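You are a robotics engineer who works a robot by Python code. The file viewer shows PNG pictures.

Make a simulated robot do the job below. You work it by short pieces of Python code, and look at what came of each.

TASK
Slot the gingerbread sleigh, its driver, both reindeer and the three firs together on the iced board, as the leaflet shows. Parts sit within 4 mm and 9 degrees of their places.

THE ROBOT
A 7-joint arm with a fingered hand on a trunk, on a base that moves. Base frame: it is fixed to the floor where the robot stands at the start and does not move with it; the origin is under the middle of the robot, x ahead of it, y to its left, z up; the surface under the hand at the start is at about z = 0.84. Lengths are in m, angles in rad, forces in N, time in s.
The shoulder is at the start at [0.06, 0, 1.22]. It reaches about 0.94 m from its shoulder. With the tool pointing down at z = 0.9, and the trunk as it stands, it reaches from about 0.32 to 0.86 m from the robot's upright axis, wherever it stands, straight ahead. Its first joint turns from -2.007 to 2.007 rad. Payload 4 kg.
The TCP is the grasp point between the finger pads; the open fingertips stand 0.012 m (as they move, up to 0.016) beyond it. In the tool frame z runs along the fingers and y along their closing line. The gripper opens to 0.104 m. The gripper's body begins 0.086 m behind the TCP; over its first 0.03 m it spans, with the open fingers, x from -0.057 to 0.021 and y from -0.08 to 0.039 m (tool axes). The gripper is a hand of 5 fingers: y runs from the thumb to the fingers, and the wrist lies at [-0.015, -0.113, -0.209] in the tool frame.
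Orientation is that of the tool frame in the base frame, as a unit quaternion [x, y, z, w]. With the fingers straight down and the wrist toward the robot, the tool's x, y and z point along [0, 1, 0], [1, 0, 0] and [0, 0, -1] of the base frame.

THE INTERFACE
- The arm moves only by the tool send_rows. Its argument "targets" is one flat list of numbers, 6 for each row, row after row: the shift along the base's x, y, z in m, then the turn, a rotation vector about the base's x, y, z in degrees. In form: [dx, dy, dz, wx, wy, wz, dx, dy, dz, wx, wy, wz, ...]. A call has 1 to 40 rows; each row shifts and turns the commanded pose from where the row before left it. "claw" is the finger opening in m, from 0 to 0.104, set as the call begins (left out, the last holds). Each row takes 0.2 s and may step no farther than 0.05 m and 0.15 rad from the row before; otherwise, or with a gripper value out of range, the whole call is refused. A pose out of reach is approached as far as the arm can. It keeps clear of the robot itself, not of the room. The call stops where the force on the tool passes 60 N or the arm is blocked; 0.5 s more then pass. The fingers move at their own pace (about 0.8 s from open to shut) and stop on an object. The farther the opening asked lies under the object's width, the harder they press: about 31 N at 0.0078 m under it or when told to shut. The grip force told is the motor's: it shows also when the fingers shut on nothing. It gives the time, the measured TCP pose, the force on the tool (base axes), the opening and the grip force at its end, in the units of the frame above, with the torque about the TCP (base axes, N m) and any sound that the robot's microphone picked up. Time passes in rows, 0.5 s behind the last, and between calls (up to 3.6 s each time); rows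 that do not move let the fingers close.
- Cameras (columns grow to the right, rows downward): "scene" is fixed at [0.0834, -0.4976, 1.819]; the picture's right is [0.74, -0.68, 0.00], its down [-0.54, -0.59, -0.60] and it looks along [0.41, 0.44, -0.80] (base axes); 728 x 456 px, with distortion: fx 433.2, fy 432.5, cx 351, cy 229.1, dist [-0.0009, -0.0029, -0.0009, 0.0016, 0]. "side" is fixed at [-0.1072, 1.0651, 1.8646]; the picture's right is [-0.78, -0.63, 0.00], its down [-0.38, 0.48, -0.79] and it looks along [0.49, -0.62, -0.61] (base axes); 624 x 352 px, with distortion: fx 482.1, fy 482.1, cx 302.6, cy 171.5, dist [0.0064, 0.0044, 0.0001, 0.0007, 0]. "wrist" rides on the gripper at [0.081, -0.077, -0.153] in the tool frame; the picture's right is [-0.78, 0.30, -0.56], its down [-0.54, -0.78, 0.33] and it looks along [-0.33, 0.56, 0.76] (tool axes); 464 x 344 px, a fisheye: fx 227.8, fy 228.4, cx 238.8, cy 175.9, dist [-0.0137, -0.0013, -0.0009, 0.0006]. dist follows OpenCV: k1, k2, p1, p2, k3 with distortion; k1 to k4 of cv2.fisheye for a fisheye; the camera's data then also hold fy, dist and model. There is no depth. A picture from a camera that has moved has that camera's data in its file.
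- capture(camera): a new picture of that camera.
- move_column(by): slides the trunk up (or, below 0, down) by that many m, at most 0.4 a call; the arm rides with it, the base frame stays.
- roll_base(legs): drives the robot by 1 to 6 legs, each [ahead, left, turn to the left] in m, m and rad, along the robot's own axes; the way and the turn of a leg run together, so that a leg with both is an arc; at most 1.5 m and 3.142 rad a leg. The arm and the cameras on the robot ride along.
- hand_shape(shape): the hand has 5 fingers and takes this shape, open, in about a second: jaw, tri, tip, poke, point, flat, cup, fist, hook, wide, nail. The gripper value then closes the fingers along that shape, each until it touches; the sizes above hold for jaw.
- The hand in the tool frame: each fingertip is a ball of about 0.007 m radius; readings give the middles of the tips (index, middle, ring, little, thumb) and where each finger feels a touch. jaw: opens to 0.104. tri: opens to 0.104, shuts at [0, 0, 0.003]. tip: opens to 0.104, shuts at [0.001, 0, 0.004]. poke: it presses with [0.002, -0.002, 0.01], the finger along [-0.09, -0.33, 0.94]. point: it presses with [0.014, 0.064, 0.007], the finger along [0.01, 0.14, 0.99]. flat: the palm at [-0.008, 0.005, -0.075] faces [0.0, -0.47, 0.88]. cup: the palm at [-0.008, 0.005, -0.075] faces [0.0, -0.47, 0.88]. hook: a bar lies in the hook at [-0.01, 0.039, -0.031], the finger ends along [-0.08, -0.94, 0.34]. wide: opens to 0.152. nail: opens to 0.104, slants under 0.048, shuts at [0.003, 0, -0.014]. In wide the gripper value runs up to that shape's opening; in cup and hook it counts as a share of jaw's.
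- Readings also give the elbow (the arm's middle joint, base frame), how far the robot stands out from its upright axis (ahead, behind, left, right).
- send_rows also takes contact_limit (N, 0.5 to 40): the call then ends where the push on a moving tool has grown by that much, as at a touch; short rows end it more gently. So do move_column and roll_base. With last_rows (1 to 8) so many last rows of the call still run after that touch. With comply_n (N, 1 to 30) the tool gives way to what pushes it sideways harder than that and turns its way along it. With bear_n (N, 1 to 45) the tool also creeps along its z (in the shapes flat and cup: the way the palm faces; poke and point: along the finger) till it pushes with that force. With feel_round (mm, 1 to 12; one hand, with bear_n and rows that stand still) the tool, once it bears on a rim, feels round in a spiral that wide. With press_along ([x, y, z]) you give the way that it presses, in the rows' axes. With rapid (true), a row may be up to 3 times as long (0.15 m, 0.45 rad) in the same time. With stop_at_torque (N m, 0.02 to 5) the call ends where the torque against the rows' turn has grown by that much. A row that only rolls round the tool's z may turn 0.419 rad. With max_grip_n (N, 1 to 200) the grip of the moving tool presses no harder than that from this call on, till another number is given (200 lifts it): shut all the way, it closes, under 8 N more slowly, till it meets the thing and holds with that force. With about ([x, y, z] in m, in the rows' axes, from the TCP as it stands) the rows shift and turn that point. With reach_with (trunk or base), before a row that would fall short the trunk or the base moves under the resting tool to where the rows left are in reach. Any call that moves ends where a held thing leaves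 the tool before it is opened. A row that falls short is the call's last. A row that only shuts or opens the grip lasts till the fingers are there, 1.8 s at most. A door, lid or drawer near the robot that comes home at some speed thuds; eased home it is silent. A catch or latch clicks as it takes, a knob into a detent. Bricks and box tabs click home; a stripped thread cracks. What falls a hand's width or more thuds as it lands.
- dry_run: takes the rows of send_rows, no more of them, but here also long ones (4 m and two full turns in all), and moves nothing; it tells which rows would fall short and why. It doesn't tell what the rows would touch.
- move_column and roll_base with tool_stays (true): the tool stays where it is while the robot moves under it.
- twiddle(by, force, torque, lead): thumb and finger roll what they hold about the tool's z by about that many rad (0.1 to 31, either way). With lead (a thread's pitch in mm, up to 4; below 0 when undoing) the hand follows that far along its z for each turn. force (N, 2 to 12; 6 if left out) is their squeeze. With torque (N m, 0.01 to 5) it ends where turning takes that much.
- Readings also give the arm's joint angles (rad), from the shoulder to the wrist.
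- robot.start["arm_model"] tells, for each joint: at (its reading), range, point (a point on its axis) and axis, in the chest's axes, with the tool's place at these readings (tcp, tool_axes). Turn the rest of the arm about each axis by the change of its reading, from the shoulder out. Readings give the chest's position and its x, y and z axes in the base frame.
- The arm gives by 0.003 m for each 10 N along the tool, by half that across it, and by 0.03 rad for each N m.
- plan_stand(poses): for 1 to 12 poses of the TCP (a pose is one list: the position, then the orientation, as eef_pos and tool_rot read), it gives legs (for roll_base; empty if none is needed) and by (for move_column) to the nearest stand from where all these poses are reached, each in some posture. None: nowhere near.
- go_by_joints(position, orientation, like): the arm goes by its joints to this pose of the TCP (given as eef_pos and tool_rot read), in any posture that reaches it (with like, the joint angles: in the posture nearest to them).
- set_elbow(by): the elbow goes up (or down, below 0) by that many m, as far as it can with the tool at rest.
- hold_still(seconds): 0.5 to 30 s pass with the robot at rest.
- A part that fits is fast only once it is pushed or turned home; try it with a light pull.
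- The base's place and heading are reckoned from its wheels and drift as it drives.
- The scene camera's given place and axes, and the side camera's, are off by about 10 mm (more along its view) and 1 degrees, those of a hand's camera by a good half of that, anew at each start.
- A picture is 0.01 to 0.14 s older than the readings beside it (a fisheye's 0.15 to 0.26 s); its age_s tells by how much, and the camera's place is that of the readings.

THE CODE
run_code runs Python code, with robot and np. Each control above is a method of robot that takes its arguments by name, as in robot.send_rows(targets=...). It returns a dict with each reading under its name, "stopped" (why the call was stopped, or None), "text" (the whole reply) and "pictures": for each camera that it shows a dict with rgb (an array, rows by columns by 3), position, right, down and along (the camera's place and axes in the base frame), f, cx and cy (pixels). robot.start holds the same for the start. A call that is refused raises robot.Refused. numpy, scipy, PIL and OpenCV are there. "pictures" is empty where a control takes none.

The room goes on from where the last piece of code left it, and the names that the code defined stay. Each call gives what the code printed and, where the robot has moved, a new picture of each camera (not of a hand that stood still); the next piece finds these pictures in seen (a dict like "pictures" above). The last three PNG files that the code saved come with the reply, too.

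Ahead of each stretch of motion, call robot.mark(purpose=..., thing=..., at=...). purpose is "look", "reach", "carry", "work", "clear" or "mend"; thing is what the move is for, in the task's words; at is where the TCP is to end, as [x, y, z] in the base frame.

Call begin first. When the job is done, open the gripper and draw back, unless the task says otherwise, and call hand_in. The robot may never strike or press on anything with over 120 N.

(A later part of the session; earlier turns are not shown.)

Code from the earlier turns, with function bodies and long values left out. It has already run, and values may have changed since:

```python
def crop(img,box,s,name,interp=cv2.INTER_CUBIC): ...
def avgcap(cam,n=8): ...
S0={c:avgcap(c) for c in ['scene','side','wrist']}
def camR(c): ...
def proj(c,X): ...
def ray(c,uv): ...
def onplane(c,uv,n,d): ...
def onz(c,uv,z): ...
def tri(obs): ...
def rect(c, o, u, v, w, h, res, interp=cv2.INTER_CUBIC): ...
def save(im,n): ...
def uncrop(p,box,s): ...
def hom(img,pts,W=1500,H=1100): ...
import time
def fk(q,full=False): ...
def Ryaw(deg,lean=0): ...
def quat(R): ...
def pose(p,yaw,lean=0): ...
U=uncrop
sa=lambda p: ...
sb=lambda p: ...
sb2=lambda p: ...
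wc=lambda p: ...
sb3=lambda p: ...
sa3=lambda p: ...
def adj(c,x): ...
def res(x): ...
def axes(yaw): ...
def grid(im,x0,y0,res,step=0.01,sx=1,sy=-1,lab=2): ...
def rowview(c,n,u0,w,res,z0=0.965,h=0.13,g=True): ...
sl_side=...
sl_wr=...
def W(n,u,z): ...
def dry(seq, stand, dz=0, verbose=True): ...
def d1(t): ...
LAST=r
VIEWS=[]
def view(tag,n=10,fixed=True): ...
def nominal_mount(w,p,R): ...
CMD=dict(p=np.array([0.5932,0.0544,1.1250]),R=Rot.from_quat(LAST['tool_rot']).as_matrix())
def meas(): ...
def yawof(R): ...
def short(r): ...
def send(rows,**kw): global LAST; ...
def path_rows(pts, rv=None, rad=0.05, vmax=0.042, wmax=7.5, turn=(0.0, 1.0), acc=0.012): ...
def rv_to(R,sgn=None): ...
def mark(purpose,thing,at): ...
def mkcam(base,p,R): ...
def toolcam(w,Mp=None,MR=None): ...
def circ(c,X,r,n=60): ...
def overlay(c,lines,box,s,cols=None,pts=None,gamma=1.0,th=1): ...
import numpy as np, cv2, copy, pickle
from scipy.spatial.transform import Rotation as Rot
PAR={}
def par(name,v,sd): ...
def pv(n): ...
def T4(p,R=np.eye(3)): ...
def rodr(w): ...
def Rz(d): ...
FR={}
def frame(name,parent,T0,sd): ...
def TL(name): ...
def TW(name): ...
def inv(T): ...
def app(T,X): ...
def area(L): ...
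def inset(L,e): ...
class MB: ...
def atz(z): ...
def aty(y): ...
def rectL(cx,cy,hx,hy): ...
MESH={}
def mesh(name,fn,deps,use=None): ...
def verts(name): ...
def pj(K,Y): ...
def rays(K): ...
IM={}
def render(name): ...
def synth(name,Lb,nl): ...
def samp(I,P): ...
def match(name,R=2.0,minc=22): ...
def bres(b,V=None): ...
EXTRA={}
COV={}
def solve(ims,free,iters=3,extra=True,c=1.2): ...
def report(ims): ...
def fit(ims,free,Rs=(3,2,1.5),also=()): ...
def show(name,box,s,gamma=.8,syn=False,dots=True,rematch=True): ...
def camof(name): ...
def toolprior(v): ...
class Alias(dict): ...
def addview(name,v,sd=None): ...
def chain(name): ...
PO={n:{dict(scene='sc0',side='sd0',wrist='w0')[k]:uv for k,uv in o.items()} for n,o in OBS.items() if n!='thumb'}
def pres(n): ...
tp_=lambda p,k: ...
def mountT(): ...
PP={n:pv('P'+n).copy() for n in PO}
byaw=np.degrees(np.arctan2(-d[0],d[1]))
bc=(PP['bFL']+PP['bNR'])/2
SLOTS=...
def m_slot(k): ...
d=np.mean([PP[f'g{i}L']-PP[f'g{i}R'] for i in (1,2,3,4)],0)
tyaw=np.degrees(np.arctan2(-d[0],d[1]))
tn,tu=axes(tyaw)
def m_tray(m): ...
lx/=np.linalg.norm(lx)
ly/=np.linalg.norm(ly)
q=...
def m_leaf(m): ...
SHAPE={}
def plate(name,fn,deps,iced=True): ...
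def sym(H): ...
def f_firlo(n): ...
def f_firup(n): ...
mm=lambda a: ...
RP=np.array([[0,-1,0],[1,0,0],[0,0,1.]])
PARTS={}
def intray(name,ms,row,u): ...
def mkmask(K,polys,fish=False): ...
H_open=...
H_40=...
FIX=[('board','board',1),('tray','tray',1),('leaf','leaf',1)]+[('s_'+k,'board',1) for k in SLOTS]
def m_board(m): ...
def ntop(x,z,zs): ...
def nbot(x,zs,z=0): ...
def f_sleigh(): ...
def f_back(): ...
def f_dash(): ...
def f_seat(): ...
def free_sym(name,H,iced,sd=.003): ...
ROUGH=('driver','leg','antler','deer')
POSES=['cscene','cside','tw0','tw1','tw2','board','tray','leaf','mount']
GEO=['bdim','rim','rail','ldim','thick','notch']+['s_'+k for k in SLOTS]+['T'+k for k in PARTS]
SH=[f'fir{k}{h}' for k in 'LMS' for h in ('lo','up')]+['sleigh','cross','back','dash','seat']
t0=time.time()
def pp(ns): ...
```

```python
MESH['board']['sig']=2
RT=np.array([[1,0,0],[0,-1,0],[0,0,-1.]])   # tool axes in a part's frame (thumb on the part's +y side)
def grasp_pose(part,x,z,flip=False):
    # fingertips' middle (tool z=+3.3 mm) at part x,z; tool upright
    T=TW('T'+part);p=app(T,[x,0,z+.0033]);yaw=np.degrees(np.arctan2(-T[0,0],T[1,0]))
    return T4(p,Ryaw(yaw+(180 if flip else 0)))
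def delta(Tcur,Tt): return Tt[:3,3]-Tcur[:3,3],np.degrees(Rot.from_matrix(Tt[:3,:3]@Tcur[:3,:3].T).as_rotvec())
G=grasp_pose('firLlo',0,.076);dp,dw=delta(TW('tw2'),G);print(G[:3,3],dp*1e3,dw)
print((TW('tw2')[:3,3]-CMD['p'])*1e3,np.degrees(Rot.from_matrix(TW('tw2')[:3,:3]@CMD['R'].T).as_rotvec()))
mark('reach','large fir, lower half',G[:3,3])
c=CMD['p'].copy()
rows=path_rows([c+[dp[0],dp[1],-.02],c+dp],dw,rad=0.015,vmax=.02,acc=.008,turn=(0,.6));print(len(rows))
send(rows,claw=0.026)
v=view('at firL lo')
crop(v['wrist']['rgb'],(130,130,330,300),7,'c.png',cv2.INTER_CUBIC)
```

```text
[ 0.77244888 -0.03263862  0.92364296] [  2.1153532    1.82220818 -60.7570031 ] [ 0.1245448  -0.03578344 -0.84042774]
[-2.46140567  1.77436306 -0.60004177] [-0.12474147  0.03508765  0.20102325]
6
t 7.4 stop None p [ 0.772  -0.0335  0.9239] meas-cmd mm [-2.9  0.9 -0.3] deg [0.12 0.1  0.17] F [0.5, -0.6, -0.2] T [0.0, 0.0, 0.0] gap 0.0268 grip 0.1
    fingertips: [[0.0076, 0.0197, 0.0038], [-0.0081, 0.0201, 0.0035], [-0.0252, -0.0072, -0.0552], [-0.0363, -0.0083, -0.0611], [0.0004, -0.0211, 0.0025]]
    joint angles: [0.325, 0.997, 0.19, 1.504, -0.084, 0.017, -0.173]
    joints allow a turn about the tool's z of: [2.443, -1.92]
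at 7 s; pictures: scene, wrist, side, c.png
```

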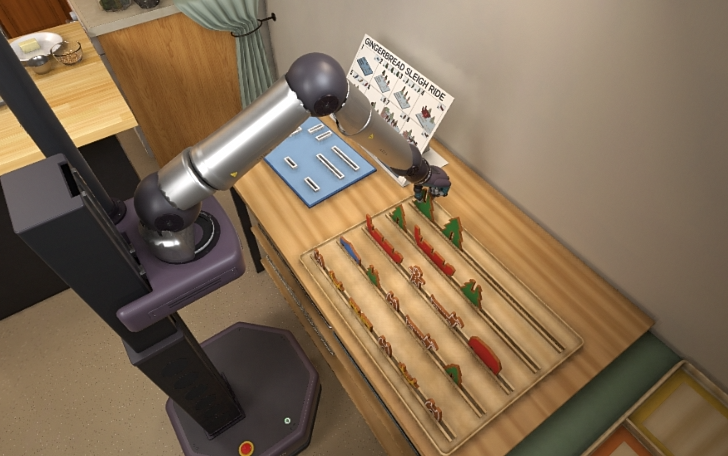

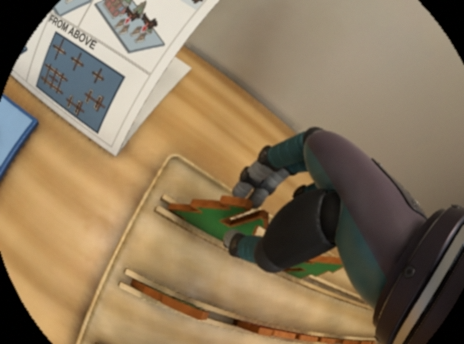

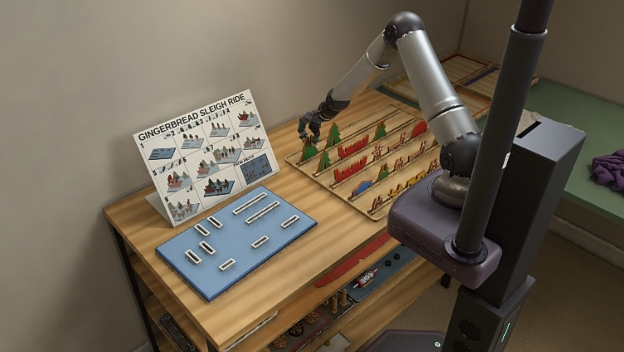

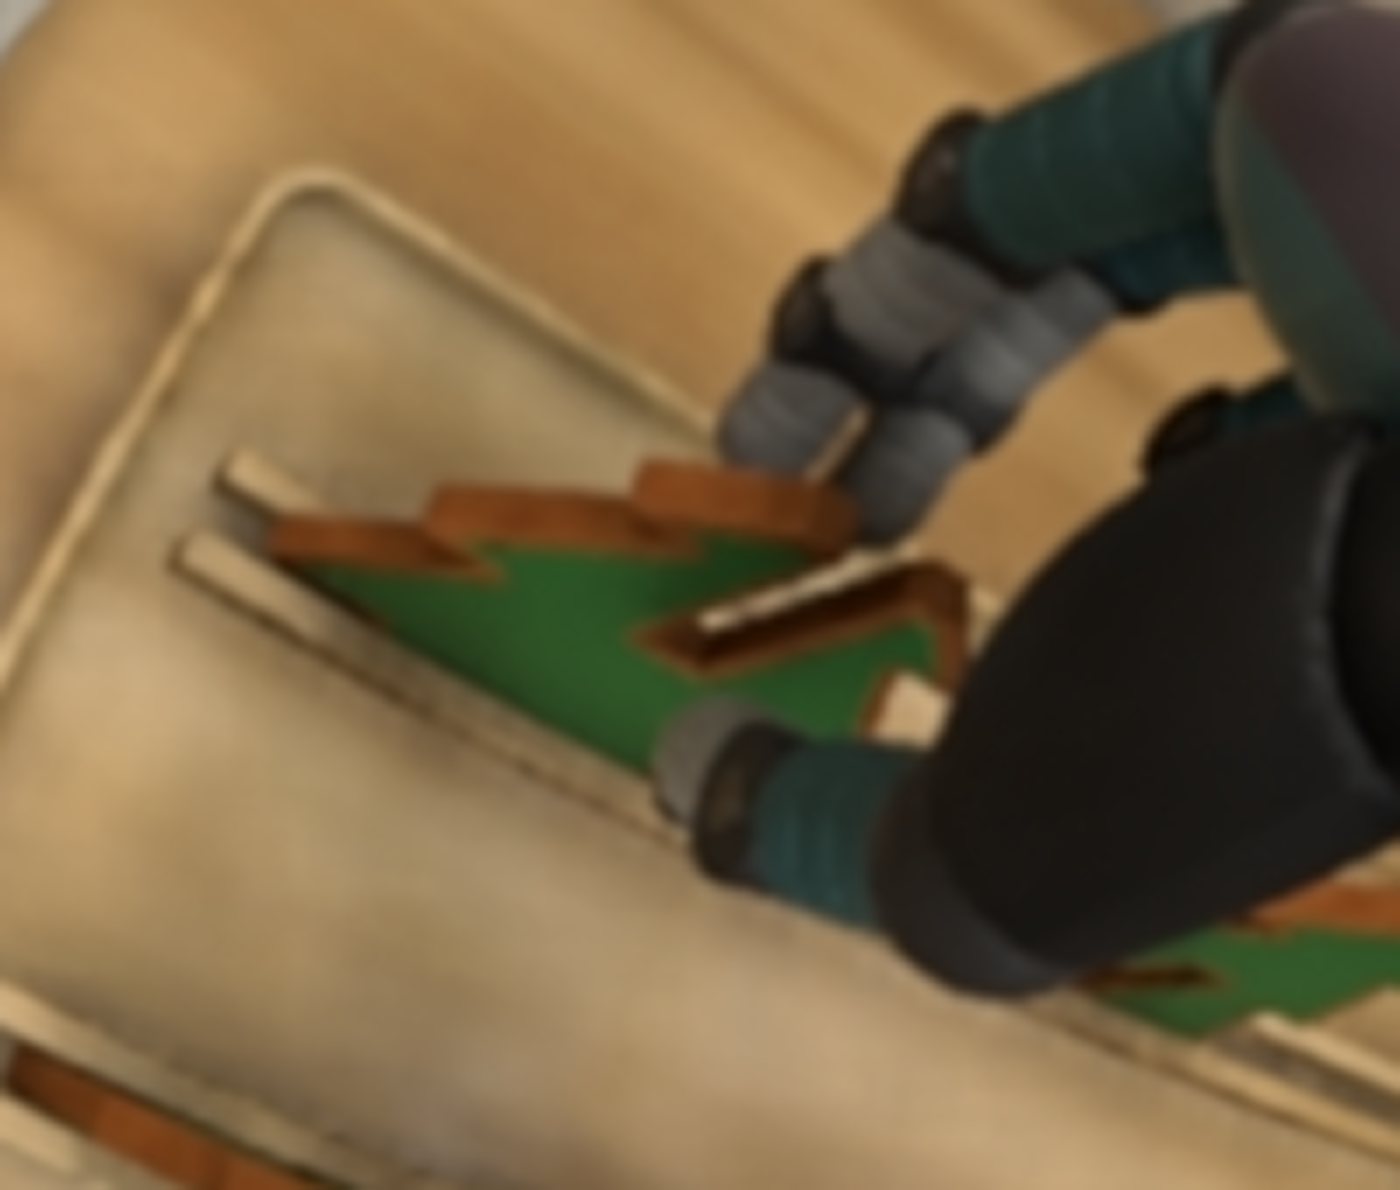

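```python
BODY=np.array([[790,415],[950,365],[1392,560],[1392,1032],[1100,1032],[1105,930],[1020,830],[985,765],[930,700],[900,520]])/3
c7=lambda P:U(np.array(P),(130,130),7)
H_26=[BODY,c7([[700,440],[740,340],[800,240],[890,140],[960,90],[1400,0],[1400,830],[1090,985],[1010,1015],[920,985],[860,940],[700,890],[640,790],[640,730],[700,680],[790,705],[830,735],[915,745],[970,640],[1080,500],[1000,470],[910,560],[850,545],[850,490],[770,480]])]
NV=[2];VW={}
def newview(v,polys,objs,held=None):
    NV[0]+=1;n='w%d'%NV[0];addview(n,v);VW[n]=v;v['cmd']=T4(CMD['p'],CMD['R']);v['name']=n
    IM[n]=dict(K=v['wrist'],cam='c'+n,objs=objs,blur=.85,mask=mkmask(v['wrist'],polys,True));return n
INTRAY=list(PARTS);ONB=[]
def objs(held=None):
    o=FIX+[(PARTS[k],'T'+k,PARTS[k] not in ROUGH) for k in INTRAY]+[(PARTS[k],BF[k],1) for k in ONB]
    return o
BF={}
n=newview(v,H_26,objs())
fit([n],['t'+n],Rs=(3,2))
ALL=list(IM)
fit([n,'w2'],POSES+['t'+n]+GEO+SH,Rs=(1.5,1.5),also=[k for k in ALL if k not in (n,'w2')])
pp(['t'+n,'tw2','mount','thick','notch','firLlo','TfirLlo','tray','rail']);report([n])
def inhand(n,fr):
    T=inv(TW('t'+n))@TW(fr);return T
def dT(T,R=RT): return (T[:3,3]*1e3).round(2),np.degrees(Rot.from_matrix(T[:3,:3]@R.T).as_rotvec()).round(2)
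print('part in tool',dT(inhand(n,'TfirLlo')))
def offs(n): 
    a,b=delta(VW[n]['cmd'],TW('t'+n));return (a*1e3).round(2),b.round(2)
print('true-cmd',offs(n))
save(show(n,(130,130,330,300),7),'a.png')
```

```text
tw3 [-0.3 -0.2 -2.2 -1.1  0.2  0.9] +- [0.5 0.5 0.5 1.6 1.5 1.7]
tw2 [ 0.6 -0.   0.5 -2.9 -1.2 -0.3] +- [0.5 0.5 0.4 1.6 1.5 1.7]
mount [-2.   1.6  2.1  0.8 -1.5 -4.6] +- [0.5 0.6 0.9 2.4 2.  2.6]
thick [3.2 0.6 2.3] +- [0.  0.  0.1]
notch [4.1 0.7 2.3] +- [0.1 0.1 0.4]
firLlo [ 23.8  15.1  46.7  55.4  25.   35.8  89.4  14.8  24.2 104.4  10.6  60.5] +- [0.6 0.6 0.3 0.5 0.3 0.2 0.5 0.2 0.1 0.5 0.2 0.6]
TfirLlo [ 1.8  0.4  0.   3.6  0.  -0.8] +- [0.7 0.2 0.  2.2 0.  1.8]
tray [  0.5   0.    0.   -0.   -0.7 -10.6] +- [0.8 0.  1.  1.4 1.3 2.9]
rail [  85.     4.5    5.1   13.7  135.4 -426.1] +- [0.1 0.  0.  0.4 0.7 5. ]
w3 board:58/0.59 tray:324/0.17 leaf:264/0.12 TfirLlo:213/0.36 TfirLup:82/0.16 TfirMup:105/0.19 TfirMlo:13/0.05 TslB:85/0.23
part in tool (array([ 1.21, -0.15, 83.08]), array([ 0.14, -0.26, -0.06]))
true-cmd (array([-2.52,  0.37,  1.97]), array([0.14, 0.03, 0.17]))
at 7 s; pictures: a.png
```

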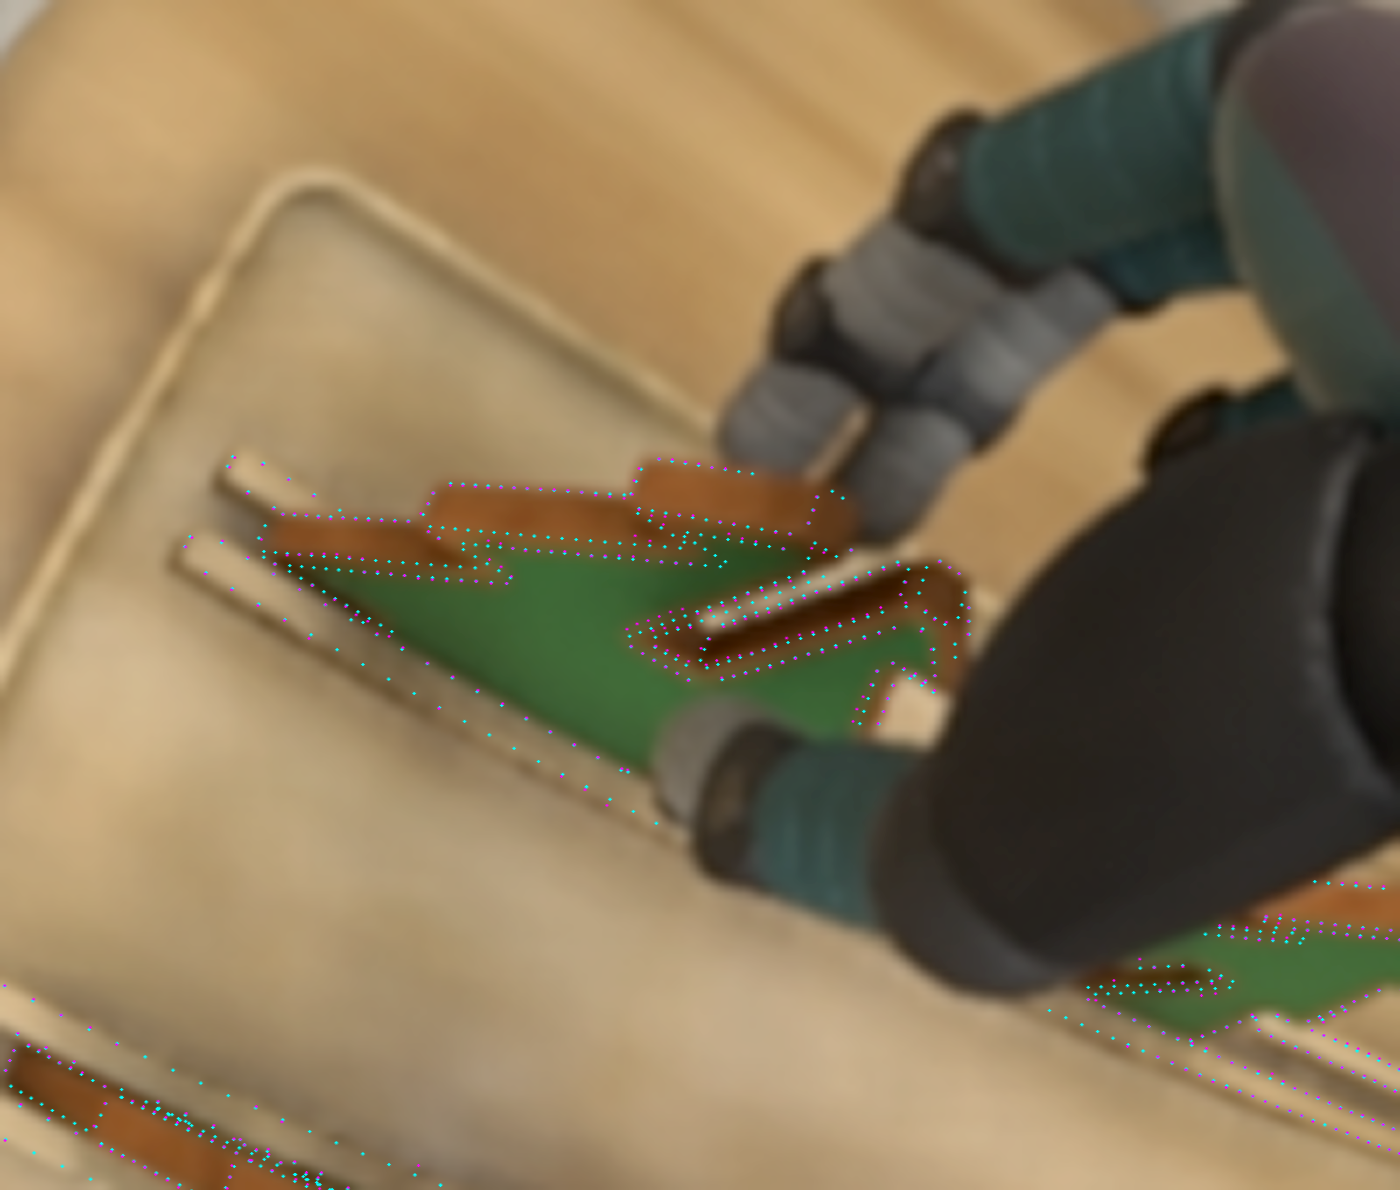

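```python
w=avgcap('wrist',10);print(w['position'],v['wrist']['position'],w['age_s'],v['wrist']['age_s'],np.std(w['raw'],0).mean())
df=w['rgb'].astype(float)-v['wrist']['rgb'];print(np.abs(df).mean(),np.abs(df).max())
print([np.abs(a-w['rgb']).mean().round(2) for a in w['raw']])
print(np.abs(seen['wrist']['rgb'].astype(float)-w['rgb']).mean())
save(np.clip(128+df*4,0,255).astype(np.uint8).repeat(3,0).repeat(3,1),'a.png')
print([ (x['wrist']['position'],x['p']) for x in VIEWS])
```

```text
[0.7097 0.057  1.0779] [0.7097 0.057  1.0779] 0.229 0.229 6.483601
3.9740460438385456 9.0
[np.float32(4.99), np.float32(3.26), np.float32(0.56), np.float32(9.25), np.float32(3.72), np.float32(3.65), np.float32(6.72), np.float32(2.3), np.float32(7.65), np.float32(12.52)]
2.5858101109329055
[(array([0.527 , 0.1477, 1.2789]), array([0.5932, 0.0544, 1.1248])), (array([0.7064, 0.0561, 1.137 ]), array([ 0.7698, -0.0345,  0.9842])), (array([0.7097, 0.057 , 1.0779]), array([ 0.772 , -0.0335,  0.9239]))]
at 7 s; pictures: a.png
```

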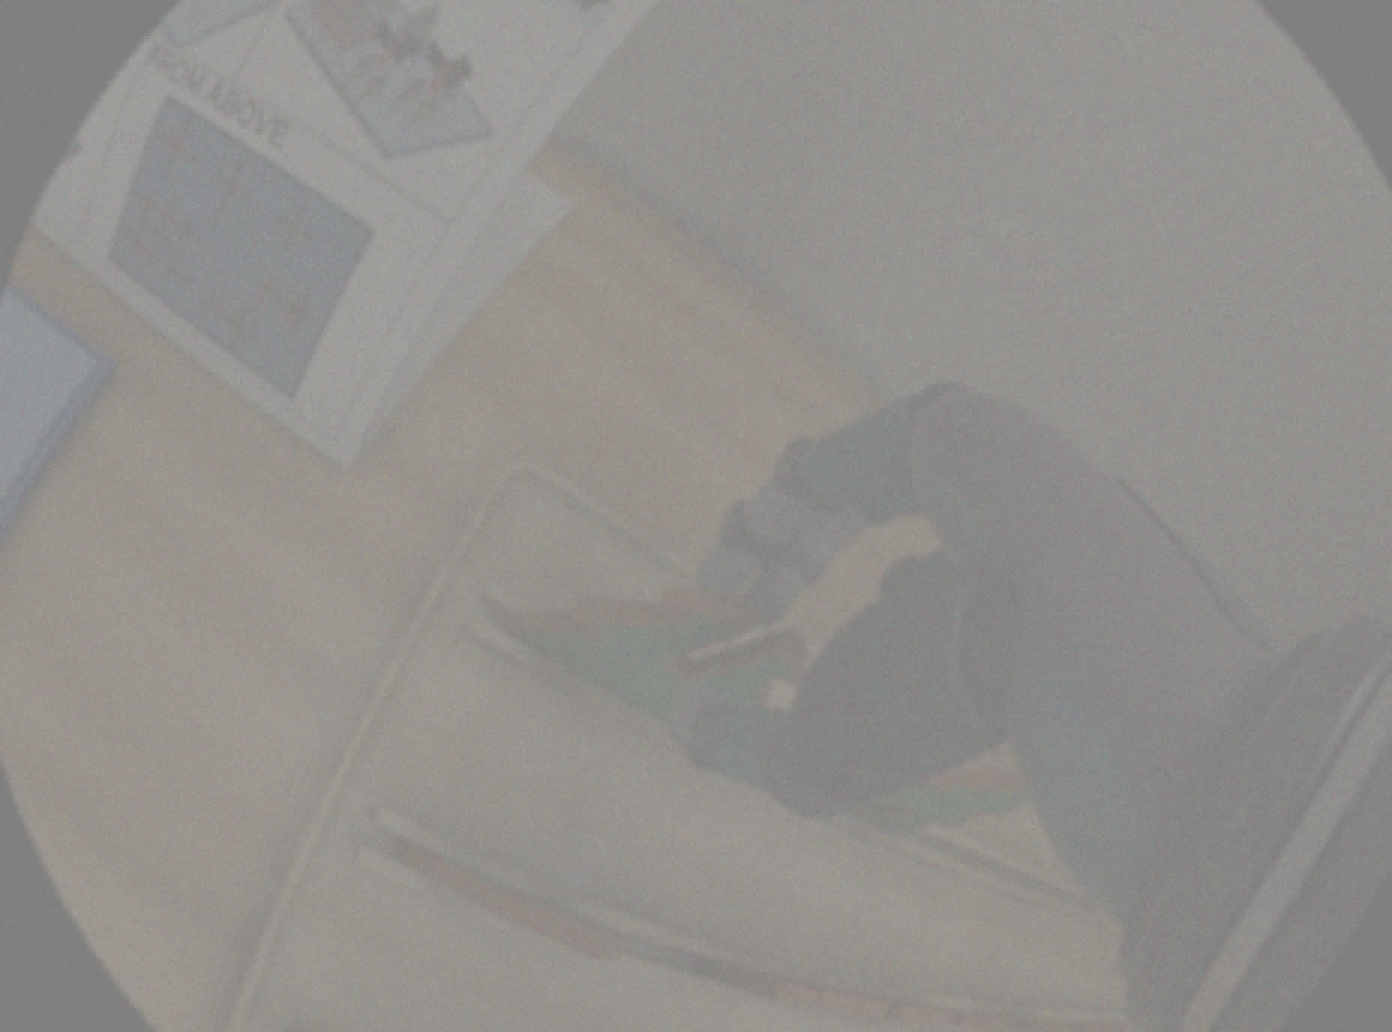

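```python
send([0]*6,claw=0.0,max_grip_n=7)
v=view('closed firL lo')
crop(v['wrist']['rgb'],(130,130,330,300),7,'c.png',cv2.INTER_CUBIC)
```

```text
t 9.1 stop None p [ 0.772  -0.0334  0.9238] meas-cmd mm [-2.9  1.  -0.4] deg [0.12 0.1  0.17] F [0.2, 0.2, 0.6] T [-0.02, 0.03, 0.03] gap 0.0016 grip 7.1
    mean force: [-0.04, 0.12, 0.12]
    fingertips: [[0.0086, 0.0048, 0.0039], [-0.0088, 0.005, 0.0028], [-0.0245, -0.0067, -0.0559], [-0.0376, -0.008, -0.063], [0.0004, -0.0073, 0.0015]]
    touch: [[0.0091, -0.001, 0.004], [-0.009, -0.0006, 0.0045], -, -, [0.001, -0.0068, 0.0013]]
    joint angles: [0.325, 0.997, 0.19, 1.504, -0.084, 0.017, -0.173]
    joints allow a turn about the tool's z of: [2.443, -1.92]
at 9 s; pictures: scene, wrist, side, c.png
```

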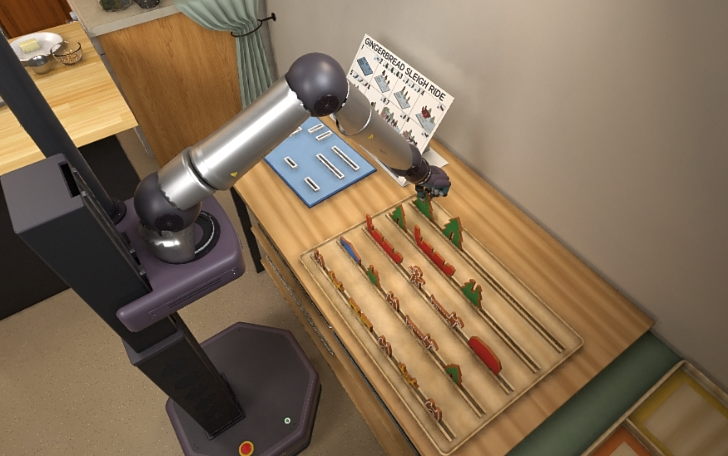

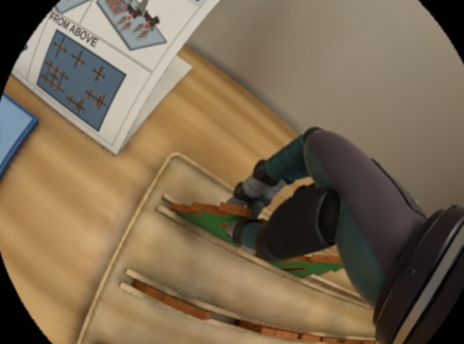

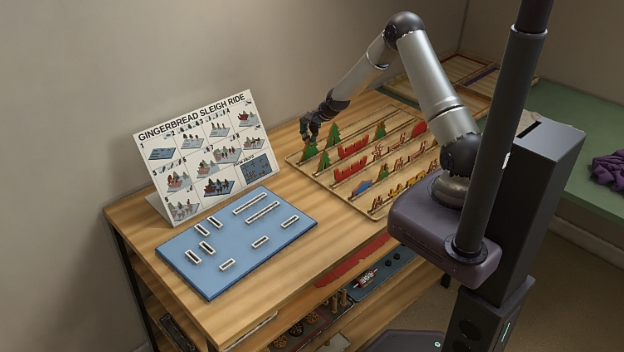

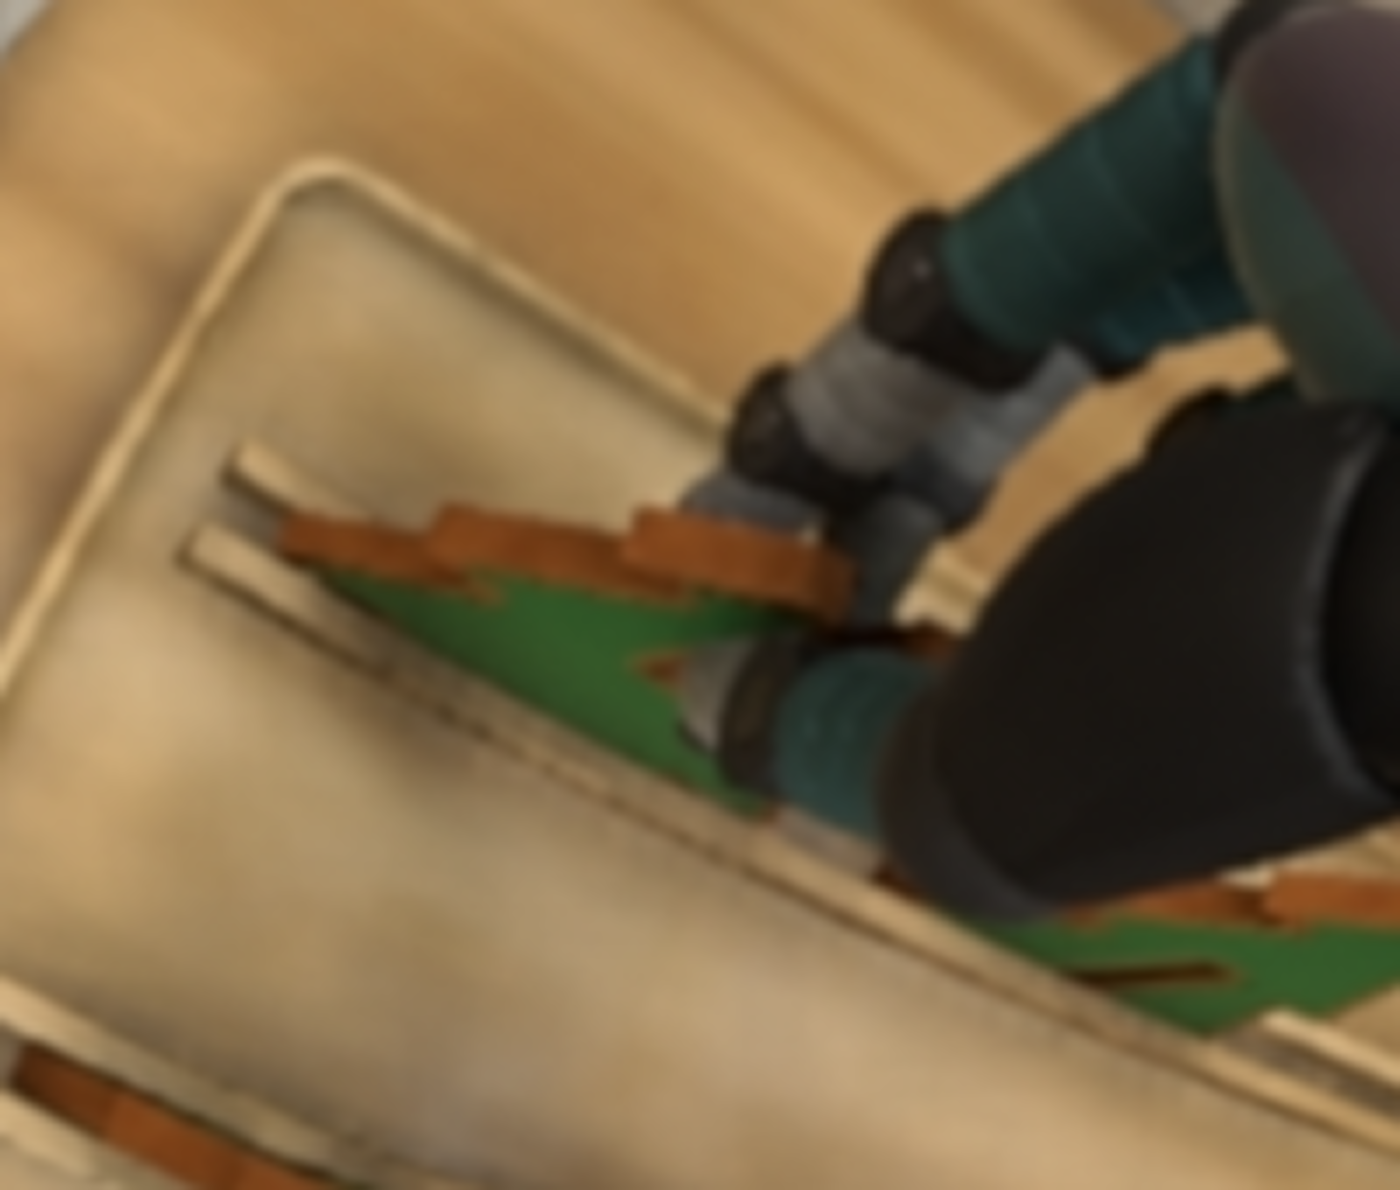

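```python
H_C=[BODY,c7([[670,505],[715,450],[740,365],[800,335],[850,290],[880,205],[1200,10],[1400,0],[1400,830],[1060,915],[1000,935],[900,890],[780,825],[715,780],[665,735],[668,660],[740,625],[860,630],[860,550],[760,520]])]
# stale pictures: loosen their pose priors
for k in ('tw2','tw3'): PAR[k]['sd'][:3]=[.0012,.0012,.005]
INTRAY.remove('firLlo')
n=newview(v,H_C,objs());fit([n],['t'+n],Rs=(3,2))
def hold(name,part,n,T):
    # a frame for the held part, riding on view n's tool, with shared parameters
    FR['H'+name+n]=('t'+n,T) if 'H'+name not in PAR else ('t'+n,HT[name])
    if 'H'+name not in PAR: HT[name]=T;par('H'+name,np.zeros(6),[.003,.003,.002,.06,.03,.03]);ALIAS[id(PAR['H'+name])]='H'+name
    PAR['H'+name+n]=PAR['H'+name];IM[n]['objs']=IM[n]['objs']+[(PARTS[part],'H'+name+n,1)];return 'H'+name+n
HT={};ALIAS={id(PAR['mount']):'mount'}
def chain(name): return [] if name is None else chain(FR[name][0])+[ALIAS.get(id(PAR[name]),name)]
T=inhand(n,'TfirLlo')@T4([0,0,0],rodr([-0.05,0,0]))
h=hold('a','firLlo',n,T)
fit([n],['Ha'],Rs=(4,3,2))
fit([n,'w3'],POSES+['tw3','t'+n,'Ha']+GEO+SH,Rs=(1.5,1.5),also=[k for k in IM if k not in (n,'w3')])
pp(['t'+n,'tw3','tw2','mount','thick','notch','firLlo','TfirLlo','tray','Ha']);report([n])
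print('before',dT(inhand(n,'TfirLlo')),'held',dT(inhand(n,h)),'true-cmd',offs(n))
print('tips in part frame',(app(inv(inhand(n,h)),v['tips'][[0,1,4]])*1e3).round(1))
save(show(n,(130,130,330,300),7),'a.png')
```

```text
tw4 [ 0.2 -0.5 -0.4 -1.  -0.   0.4] +- [0.5 0.5 0.5 1.5 1.4 1.4]
tw3 [-0.3  0.1 -3.3 -0.6  0.4  0.7] +- [0.5 0.5 0.5 1.4 1.4 1.4]
tw2 [ 0.6  0.2 -0.4 -2.6 -1.2 -0.5] +- [0.5 0.5 0.5 1.5 1.4 1.4]
mount [-2.1  1.7  1.8  1.2 -1.  -4.8] +- [0.4 0.5 0.9 2.3 2.  2.6]
thick [3.3 0.6 2.3] +- [0.  0.  0.1]
notch [4.2 0.6 2.6] +- [0.1 0.1 0.4]
firLlo [ 23.2  15.1  46.5  55.4  25.   35.7  89.4  14.7  24.3 104.2  10.4  60.4] +- [0.6 0.6 0.2 0.5 0.3 0.1 0.5 0.2 0.1 0.5 0.2 0.5]
TfirLlo [1.9 0.5 0.  4.  0.  0. ] +- [0.7 0.2 0.  2.2 0.  1.8]
tray [  0.7   0.    1.3  -0.5  -1.5 -10.3] +- [0.7 0.  1.  1.4 1.4 2.9]
Ha [ -0.3  -1.4  -1.9 -38.7  -3.   -2.3] +- [0.6 0.5 1.1 3.3 4.9 4.3]
w4 board:57/0.39 tray:337/0.17 leaf:266/0.12 TfirLup:118/0.20 TfirMup:104/0.19 TfirMlo:17/0.09 TslB:85/0.19 Haw4:123/0.38
before (array([ 0.78,  0.35, 79.89]), array([ 0.11, -0.27, -0.1 ])) held (array([ 0.36,  1.97, 81.97]), array([-4.96, -0.07,  0.08])) true-cmd (array([-2.82,  0.98,  0.13]), array([0.12, 0.03, 0.2 ]))
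tips in part frame [[ 8.2 -9.6 77.5]
 [-9.2 -9.9 78.6]
 [-0.1  2.3 81. ]]
at 9 s; pictures: a.png
```

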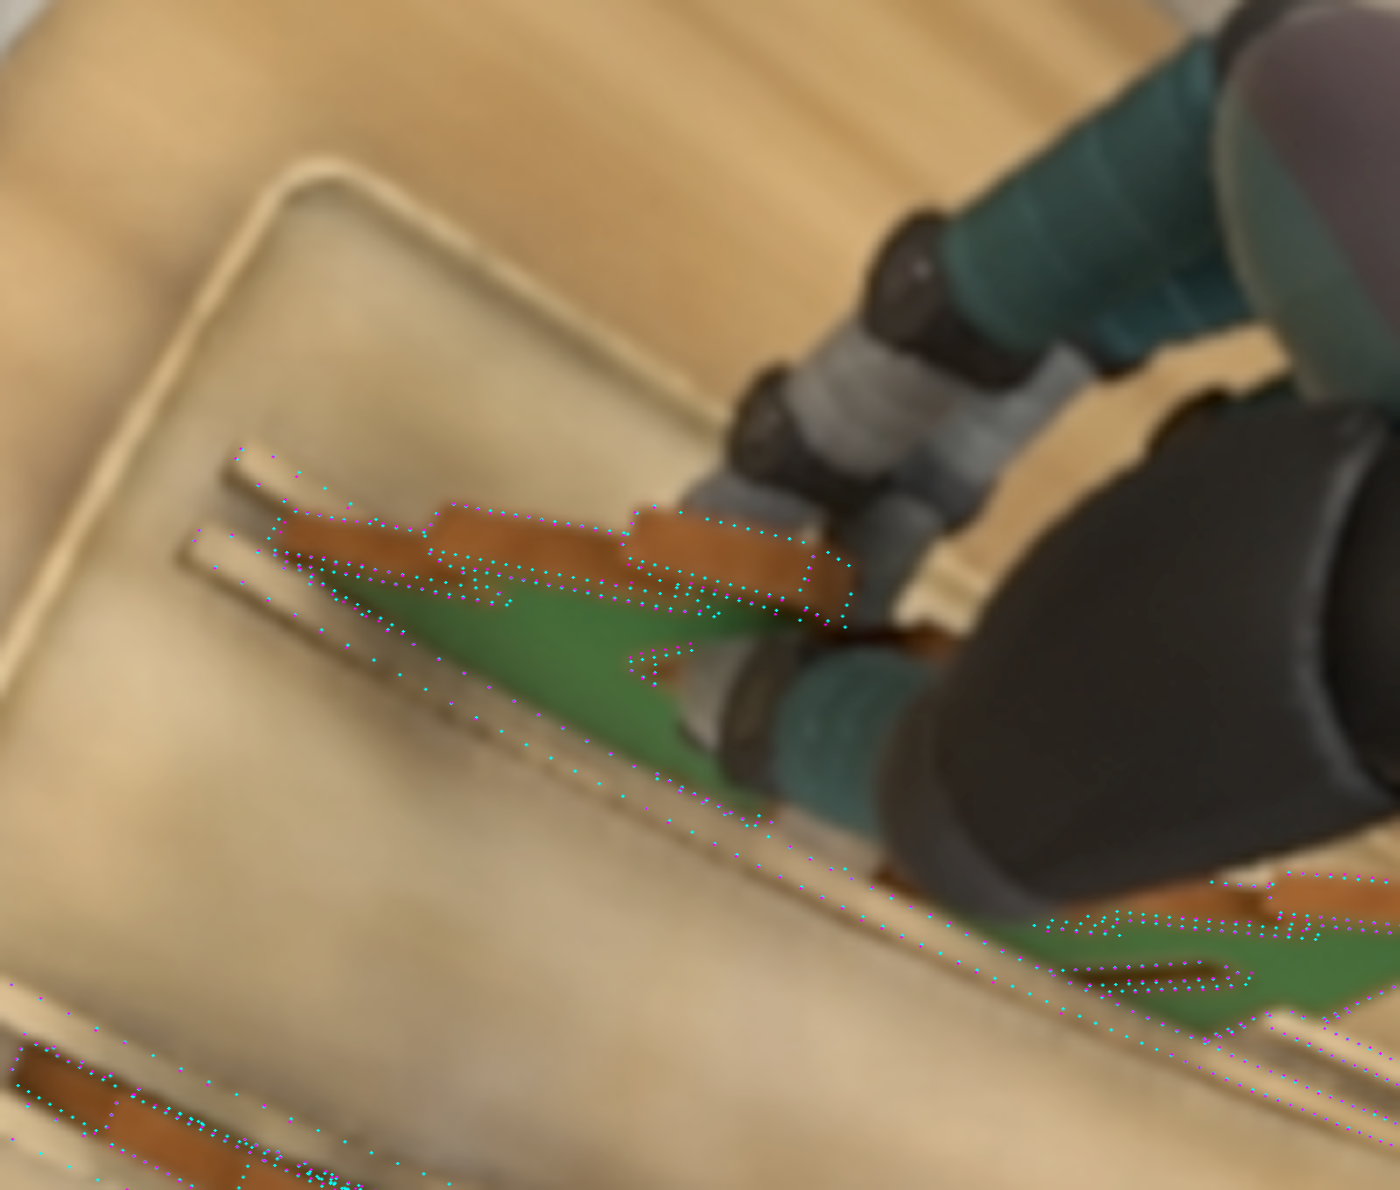

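```python
ZZ=np.zeros((2,6))
def slotT(k,rot=0):
    # frame of a part seated in slot k: origin on the socket's floor; part x along the slot
    x,y,hl=pv('s_'+k);return TW('board')@T4([x,y,pv('rim')[0]-0.014],Rz(rot+(90 if SLOTS[k][1] else 0))@RP)
Tt=slotT('firL');print(Tt[:3,3])
Tcur=TW('t'+n);Hh=inhand(n,h)
goal=T4(Tt[:3,3]+[0,0,.014+.030+.080],Ryaw(np.degrees(np.arctan2(-Tt[0,0],Tt[1,0]))))
dp,dw=delta(Tcur,goal);c=CMD['p'].copy()
mark('carry','large fir, lower half',goal[:3,3]-[0,0,.044])
rows=path_rows([c+[0,0,.075],c+dp+[0,0,.025],c+dp],dw,rad=[.045,.06],acc=.008,turn=(.2,.9));print(len(rows))
send(np.vstack([rows,ZZ]))
v=view('over firL')
crop(v['wrist']['rgb'],(130,130,330,300),7,'c.png',cv2.INTER_CUBIC)
```

```text
[0.60493975 0.26942319 0.85222541]
16
t 13.7 stop None p [0.6057 0.2684 0.9766] meas-cmd mm [-2.1 -0.   0.5] deg [-0.04  0.05  0.04] F [0.3, -0.4, -0.8] T [0.02, 0.0, 0.02] gap 0.0011 grip 5.0
    mean force: [0.05, 0.06, -0.18]
    fingertips: [[0.009, 0.0048, 0.0029], [-0.0083, 0.0041, 0.0032], [-0.0249, -0.0036, -0.0644], [-0.0373, -0.0056, -0.0696], [0.0006, -0.0057, 0.0023]]
    touch: [[0.0081, -0.0009, 0.0046], [-0.009, -0.0009, 0.0035], -, -, [-0.0017, -0.0063, 0.0029]]
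    joint angles: [-0.937, 0.661, -0.459, 2.133, 0.456, -0.168, 0.131]
    joints allow a turn about the tool's z of: [3.316, -4.189]
at 14 s; pictures: scene, wrist, side, c.png
```

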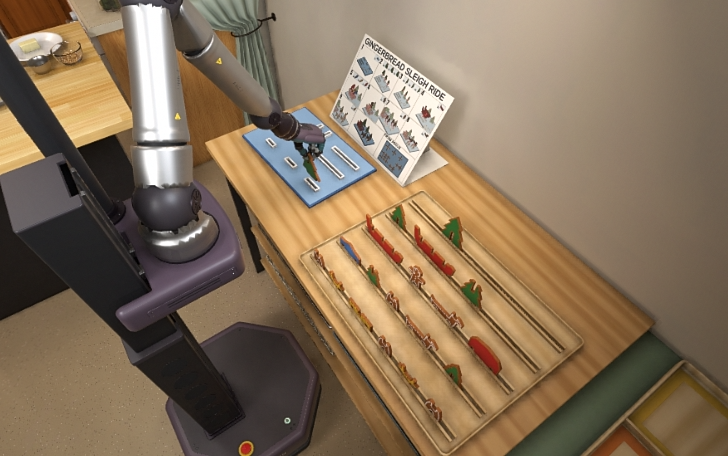

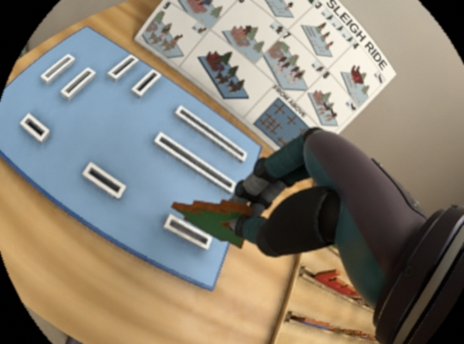

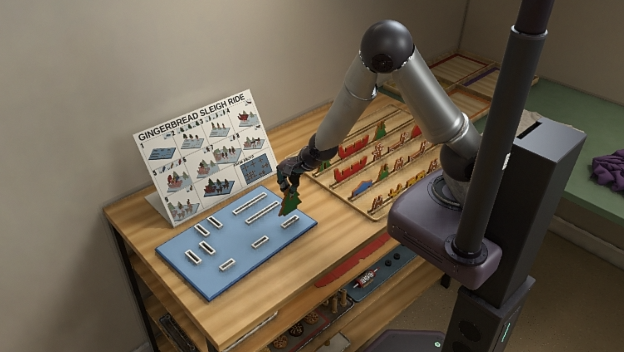

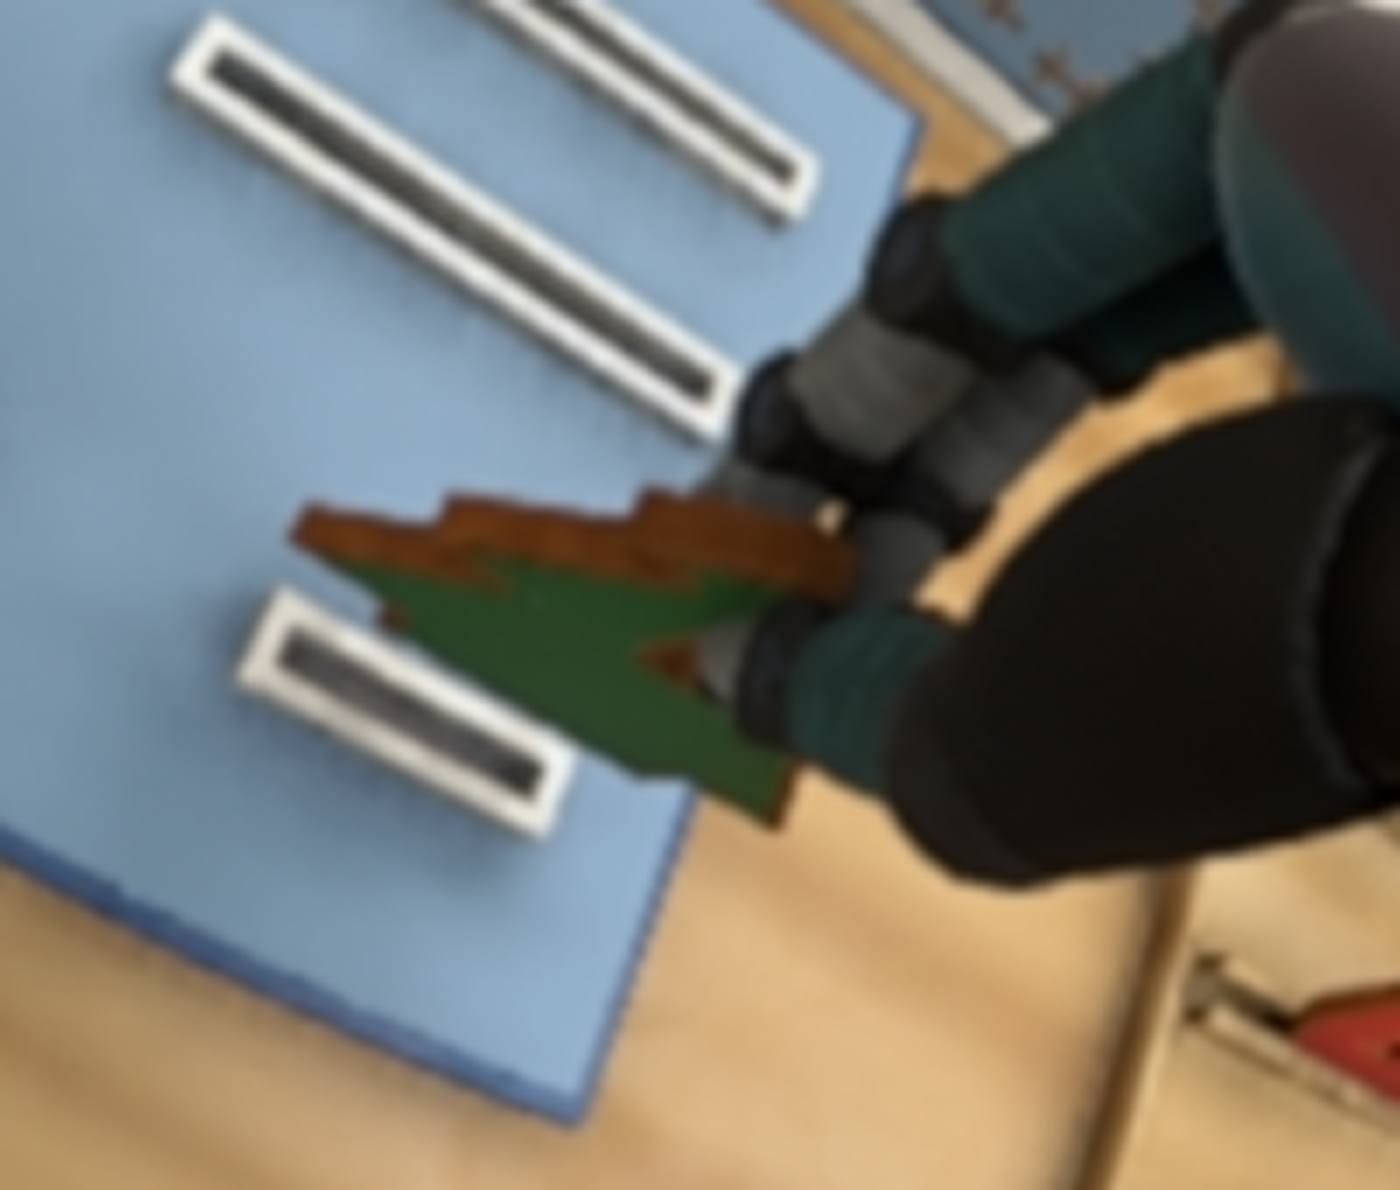

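```python
def hand_mask(cam,K,Tt,elbow,tips):
    c=mkcam(K,TW(cam)[:3,3],TW(cam)[:3,:3]);m=np.ones(K['rgb'].shape[:2],np.uint8);tips=np.array(tips)
    wr=[-.015,-.113,-.209]
    caps=[([-.015,.015,-.085],wr,.042),(tips[4],tips[4]*.8+[.003,-.018,-.04],.011),(tips[4]*.8+[.003,-.018,-.04],[.005,-.04,-.1],.02),([-.032,.02,-.05],[-.032,0,-.055],.02),([.081,-.077,-.165],[.03,-.09,-.18],.032)]
    for t in tips[:2]: caps+=[(t,t+[0,.026,-.025],.010),(t+[0,.026,-.025],[t[0],.035,-.07],.012)]
    caps=[(app(Tt,a),app(Tt,b),r) for a,b,r in caps]+[(app(Tt,wr),np.array(elbow),.065),(np.array(elbow),np.array([.18,.134,1.22]),.065),(np.array([.16,.14,1.2]),np.array([.16,.14,.9]),.17)]
    for a,b,r in caps:
        P_=np.vstack([proj(c,circ(c,np.array(x),r,16)) for x in (a,b)]);cv2.fillConvexPoly(m,cv2.convexHull(np.round(P_).astype(np.int32)),0)
    return m
def addfixed(n,roi=None):
    v=VW[n];out=[]
    for k,cam in (('scene','cscene'),('side','cside')):
        nm=n+k;IM[nm]=dict(K=v[k],cam=cam,objs=list(IM[n]['objs']),blur=.5,sig=1.3,mask=hand_mask(cam,v[k],TW('t'+n),v['elbow'],v['tips']));out.append(nm)
    return out
v['elbow']=LAST['elbow']
_view=view
def view(tag,n=4):
    v=_view(tag,n);v['elbow']=LAST['elbow'];return v
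n=newview(v,H_C,objs());h=hold('b','firLlo',n,inhand('w4','Haw4'))
fit([n],['t'+n,'Hb'],Rs=(4,3))
fx=addfixed(n)
fit([n]+fx,POSES+['tw3','tw4','t'+n,'Ha','Hb']+GEO+SH,Rs=(2,1.5,1.5),also=[k for k in IM if k not in [n]+fx])
pp(['t'+n,'mount','thick','notch','firLlo','board','bdim','rim','s_firL','s_firM','s_firS','s_slN','Hb']);report([n]+fx)
print('held',dT(inhand(n,h)),'true-cmd',offs(n))
print('tips in part frame',(app(inv(inhand(n,h)),v['tips'][[0,1,4]])*1e3).round(1))
print('part in slot',dT(inv(slotT('firL'))@TW(h),np.eye(3)))
save(show(n,(130,130,330,300),7),'a.png')
save(np.hstack([show(fx[0],(285,135,345,205),12),show(fx[1],(260,165,320,235),12)]),'b.png')
save(show(n,(0,20,160,240),6),'c.png')
```

```text
tw5 [-0.8 -0.   1.1  0.4  1.5  1.4] +- [0.5 0.6 0.5 1.3 1.3 1.3]
mount [-2.   1.9  2.4  1.9 -1.1 -3. ] +- [0.4 0.5 0.8 2.  1.8 2.1]
thick [3.3 0.5 2.3] +- [0.  0.  0.1]
notch [4.1 0.6 2.7] +- [0.1 0.1 0.4]
firLlo [ 23.5  14.5  46.5  54.9  25.   35.7  89.1  14.7  24.3 103.9  10.4  60. ] +- [0.4 0.4 0.2 0.4 0.2 0.1 0.4 0.2 0.1 0.4 0.2 0.4]
board [-1.   0.7  5.5  1.9  5.2 -1.3] +- [0.9 0.7 0.9 1.3 1.3 2.2]
bdim [127.7 201.5  14.1   3.6   0.2] +- [0.2 0.2 0.1 0.  0.1]
rim [8.3 3.8 5.3] +- [0.1 0.  0. ]
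s_firL [ -74.4 -138.6   26.1] +- [0.1 0.2 0.1]
s_firM [-74.4 -19.3  21.3] +- [0.1 0.1 0.1]
s_firS [-74.5 100.   17.3] +- [0.1 0.2 0.1]
s_slN [  15.8 -108.7   60. ] +- [0.1 0.2 0.2]
Hb [ -3.2  -1.    4.1 -15.9  52.2 -35.5] +- [0.5 0.4 0.9 2.7 4.2 3.3]
w5 board:579/0.28 tray:74/0.21 leaf:222/0.22 s_firL:103/0.16 s_firM:97/0.19 s_firS:64/0.15 s_slN:186/0.13 s_slF:169/0.19 s_dAh:64/0.17 s_dAf:67/0.08 s_dBh:79/0.15 s_dBf:74/0.15 TfirSlo:34/0.23 TslA:59/0.40 Tdash:67/0.27 Hbw5:125/0.24
w5scene board:317/0.22 tray:1408/0.14 leaf:199/0.18 s_firL:30/0.20 s_firM:26/0.21 s_firS:10/0.21 s_slN:61/0.15 s_slF:66/0.13 s_dAh:2/0.18 TfirLup:81/0.22 TfirMup:55/0.21 TfirMlo:65/0.28 TfirSlo:28/0.40 TfirSup:45/0.19 TslA:82/0.18 TslB:90/0.17 Tback:74/0.14 Tdash:52/0.14 Tseat:46/0.19 Hbw5:44/0.30
w5side board:377/0.28 tray:224/0.13 leaf:179/0.15 s_firL:36/0.26 s_firM:32/0.30 s_firS:30/0.36 s_slN:74/0.07 s_slF:74/0.11 s_dAh:30/0.10 s_dAf:30/0.13 s_dBh:36/0.10 s_dBf:36/0.25 TfirMup:1/0.20 TfirMlo:38/0.69 TfirSlo:27/0.28 TslA:53/0.27 TslB:16/0.50 Tdash:42/0.18 Hbw5:43/0.41
held (array([-2.84,  2.63, 77.77]), array([-5.87, -2.97,  2.24])) true-cmd (array([-1.83, -1.55, -0.51]), array([-0.03,  0.07, -0.06]))
tips in part frame [[ 8.2 -9.4 74.8]
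 [-9.1 -9.3 73.6]
 [-0.7  0.6 76. ]]
part in slot (array([-6.03, -3.05, 45.93]), array([-6.14,  3.24, -2.59]))
at 14 s; pictures: a.png, b.png, c.png
```

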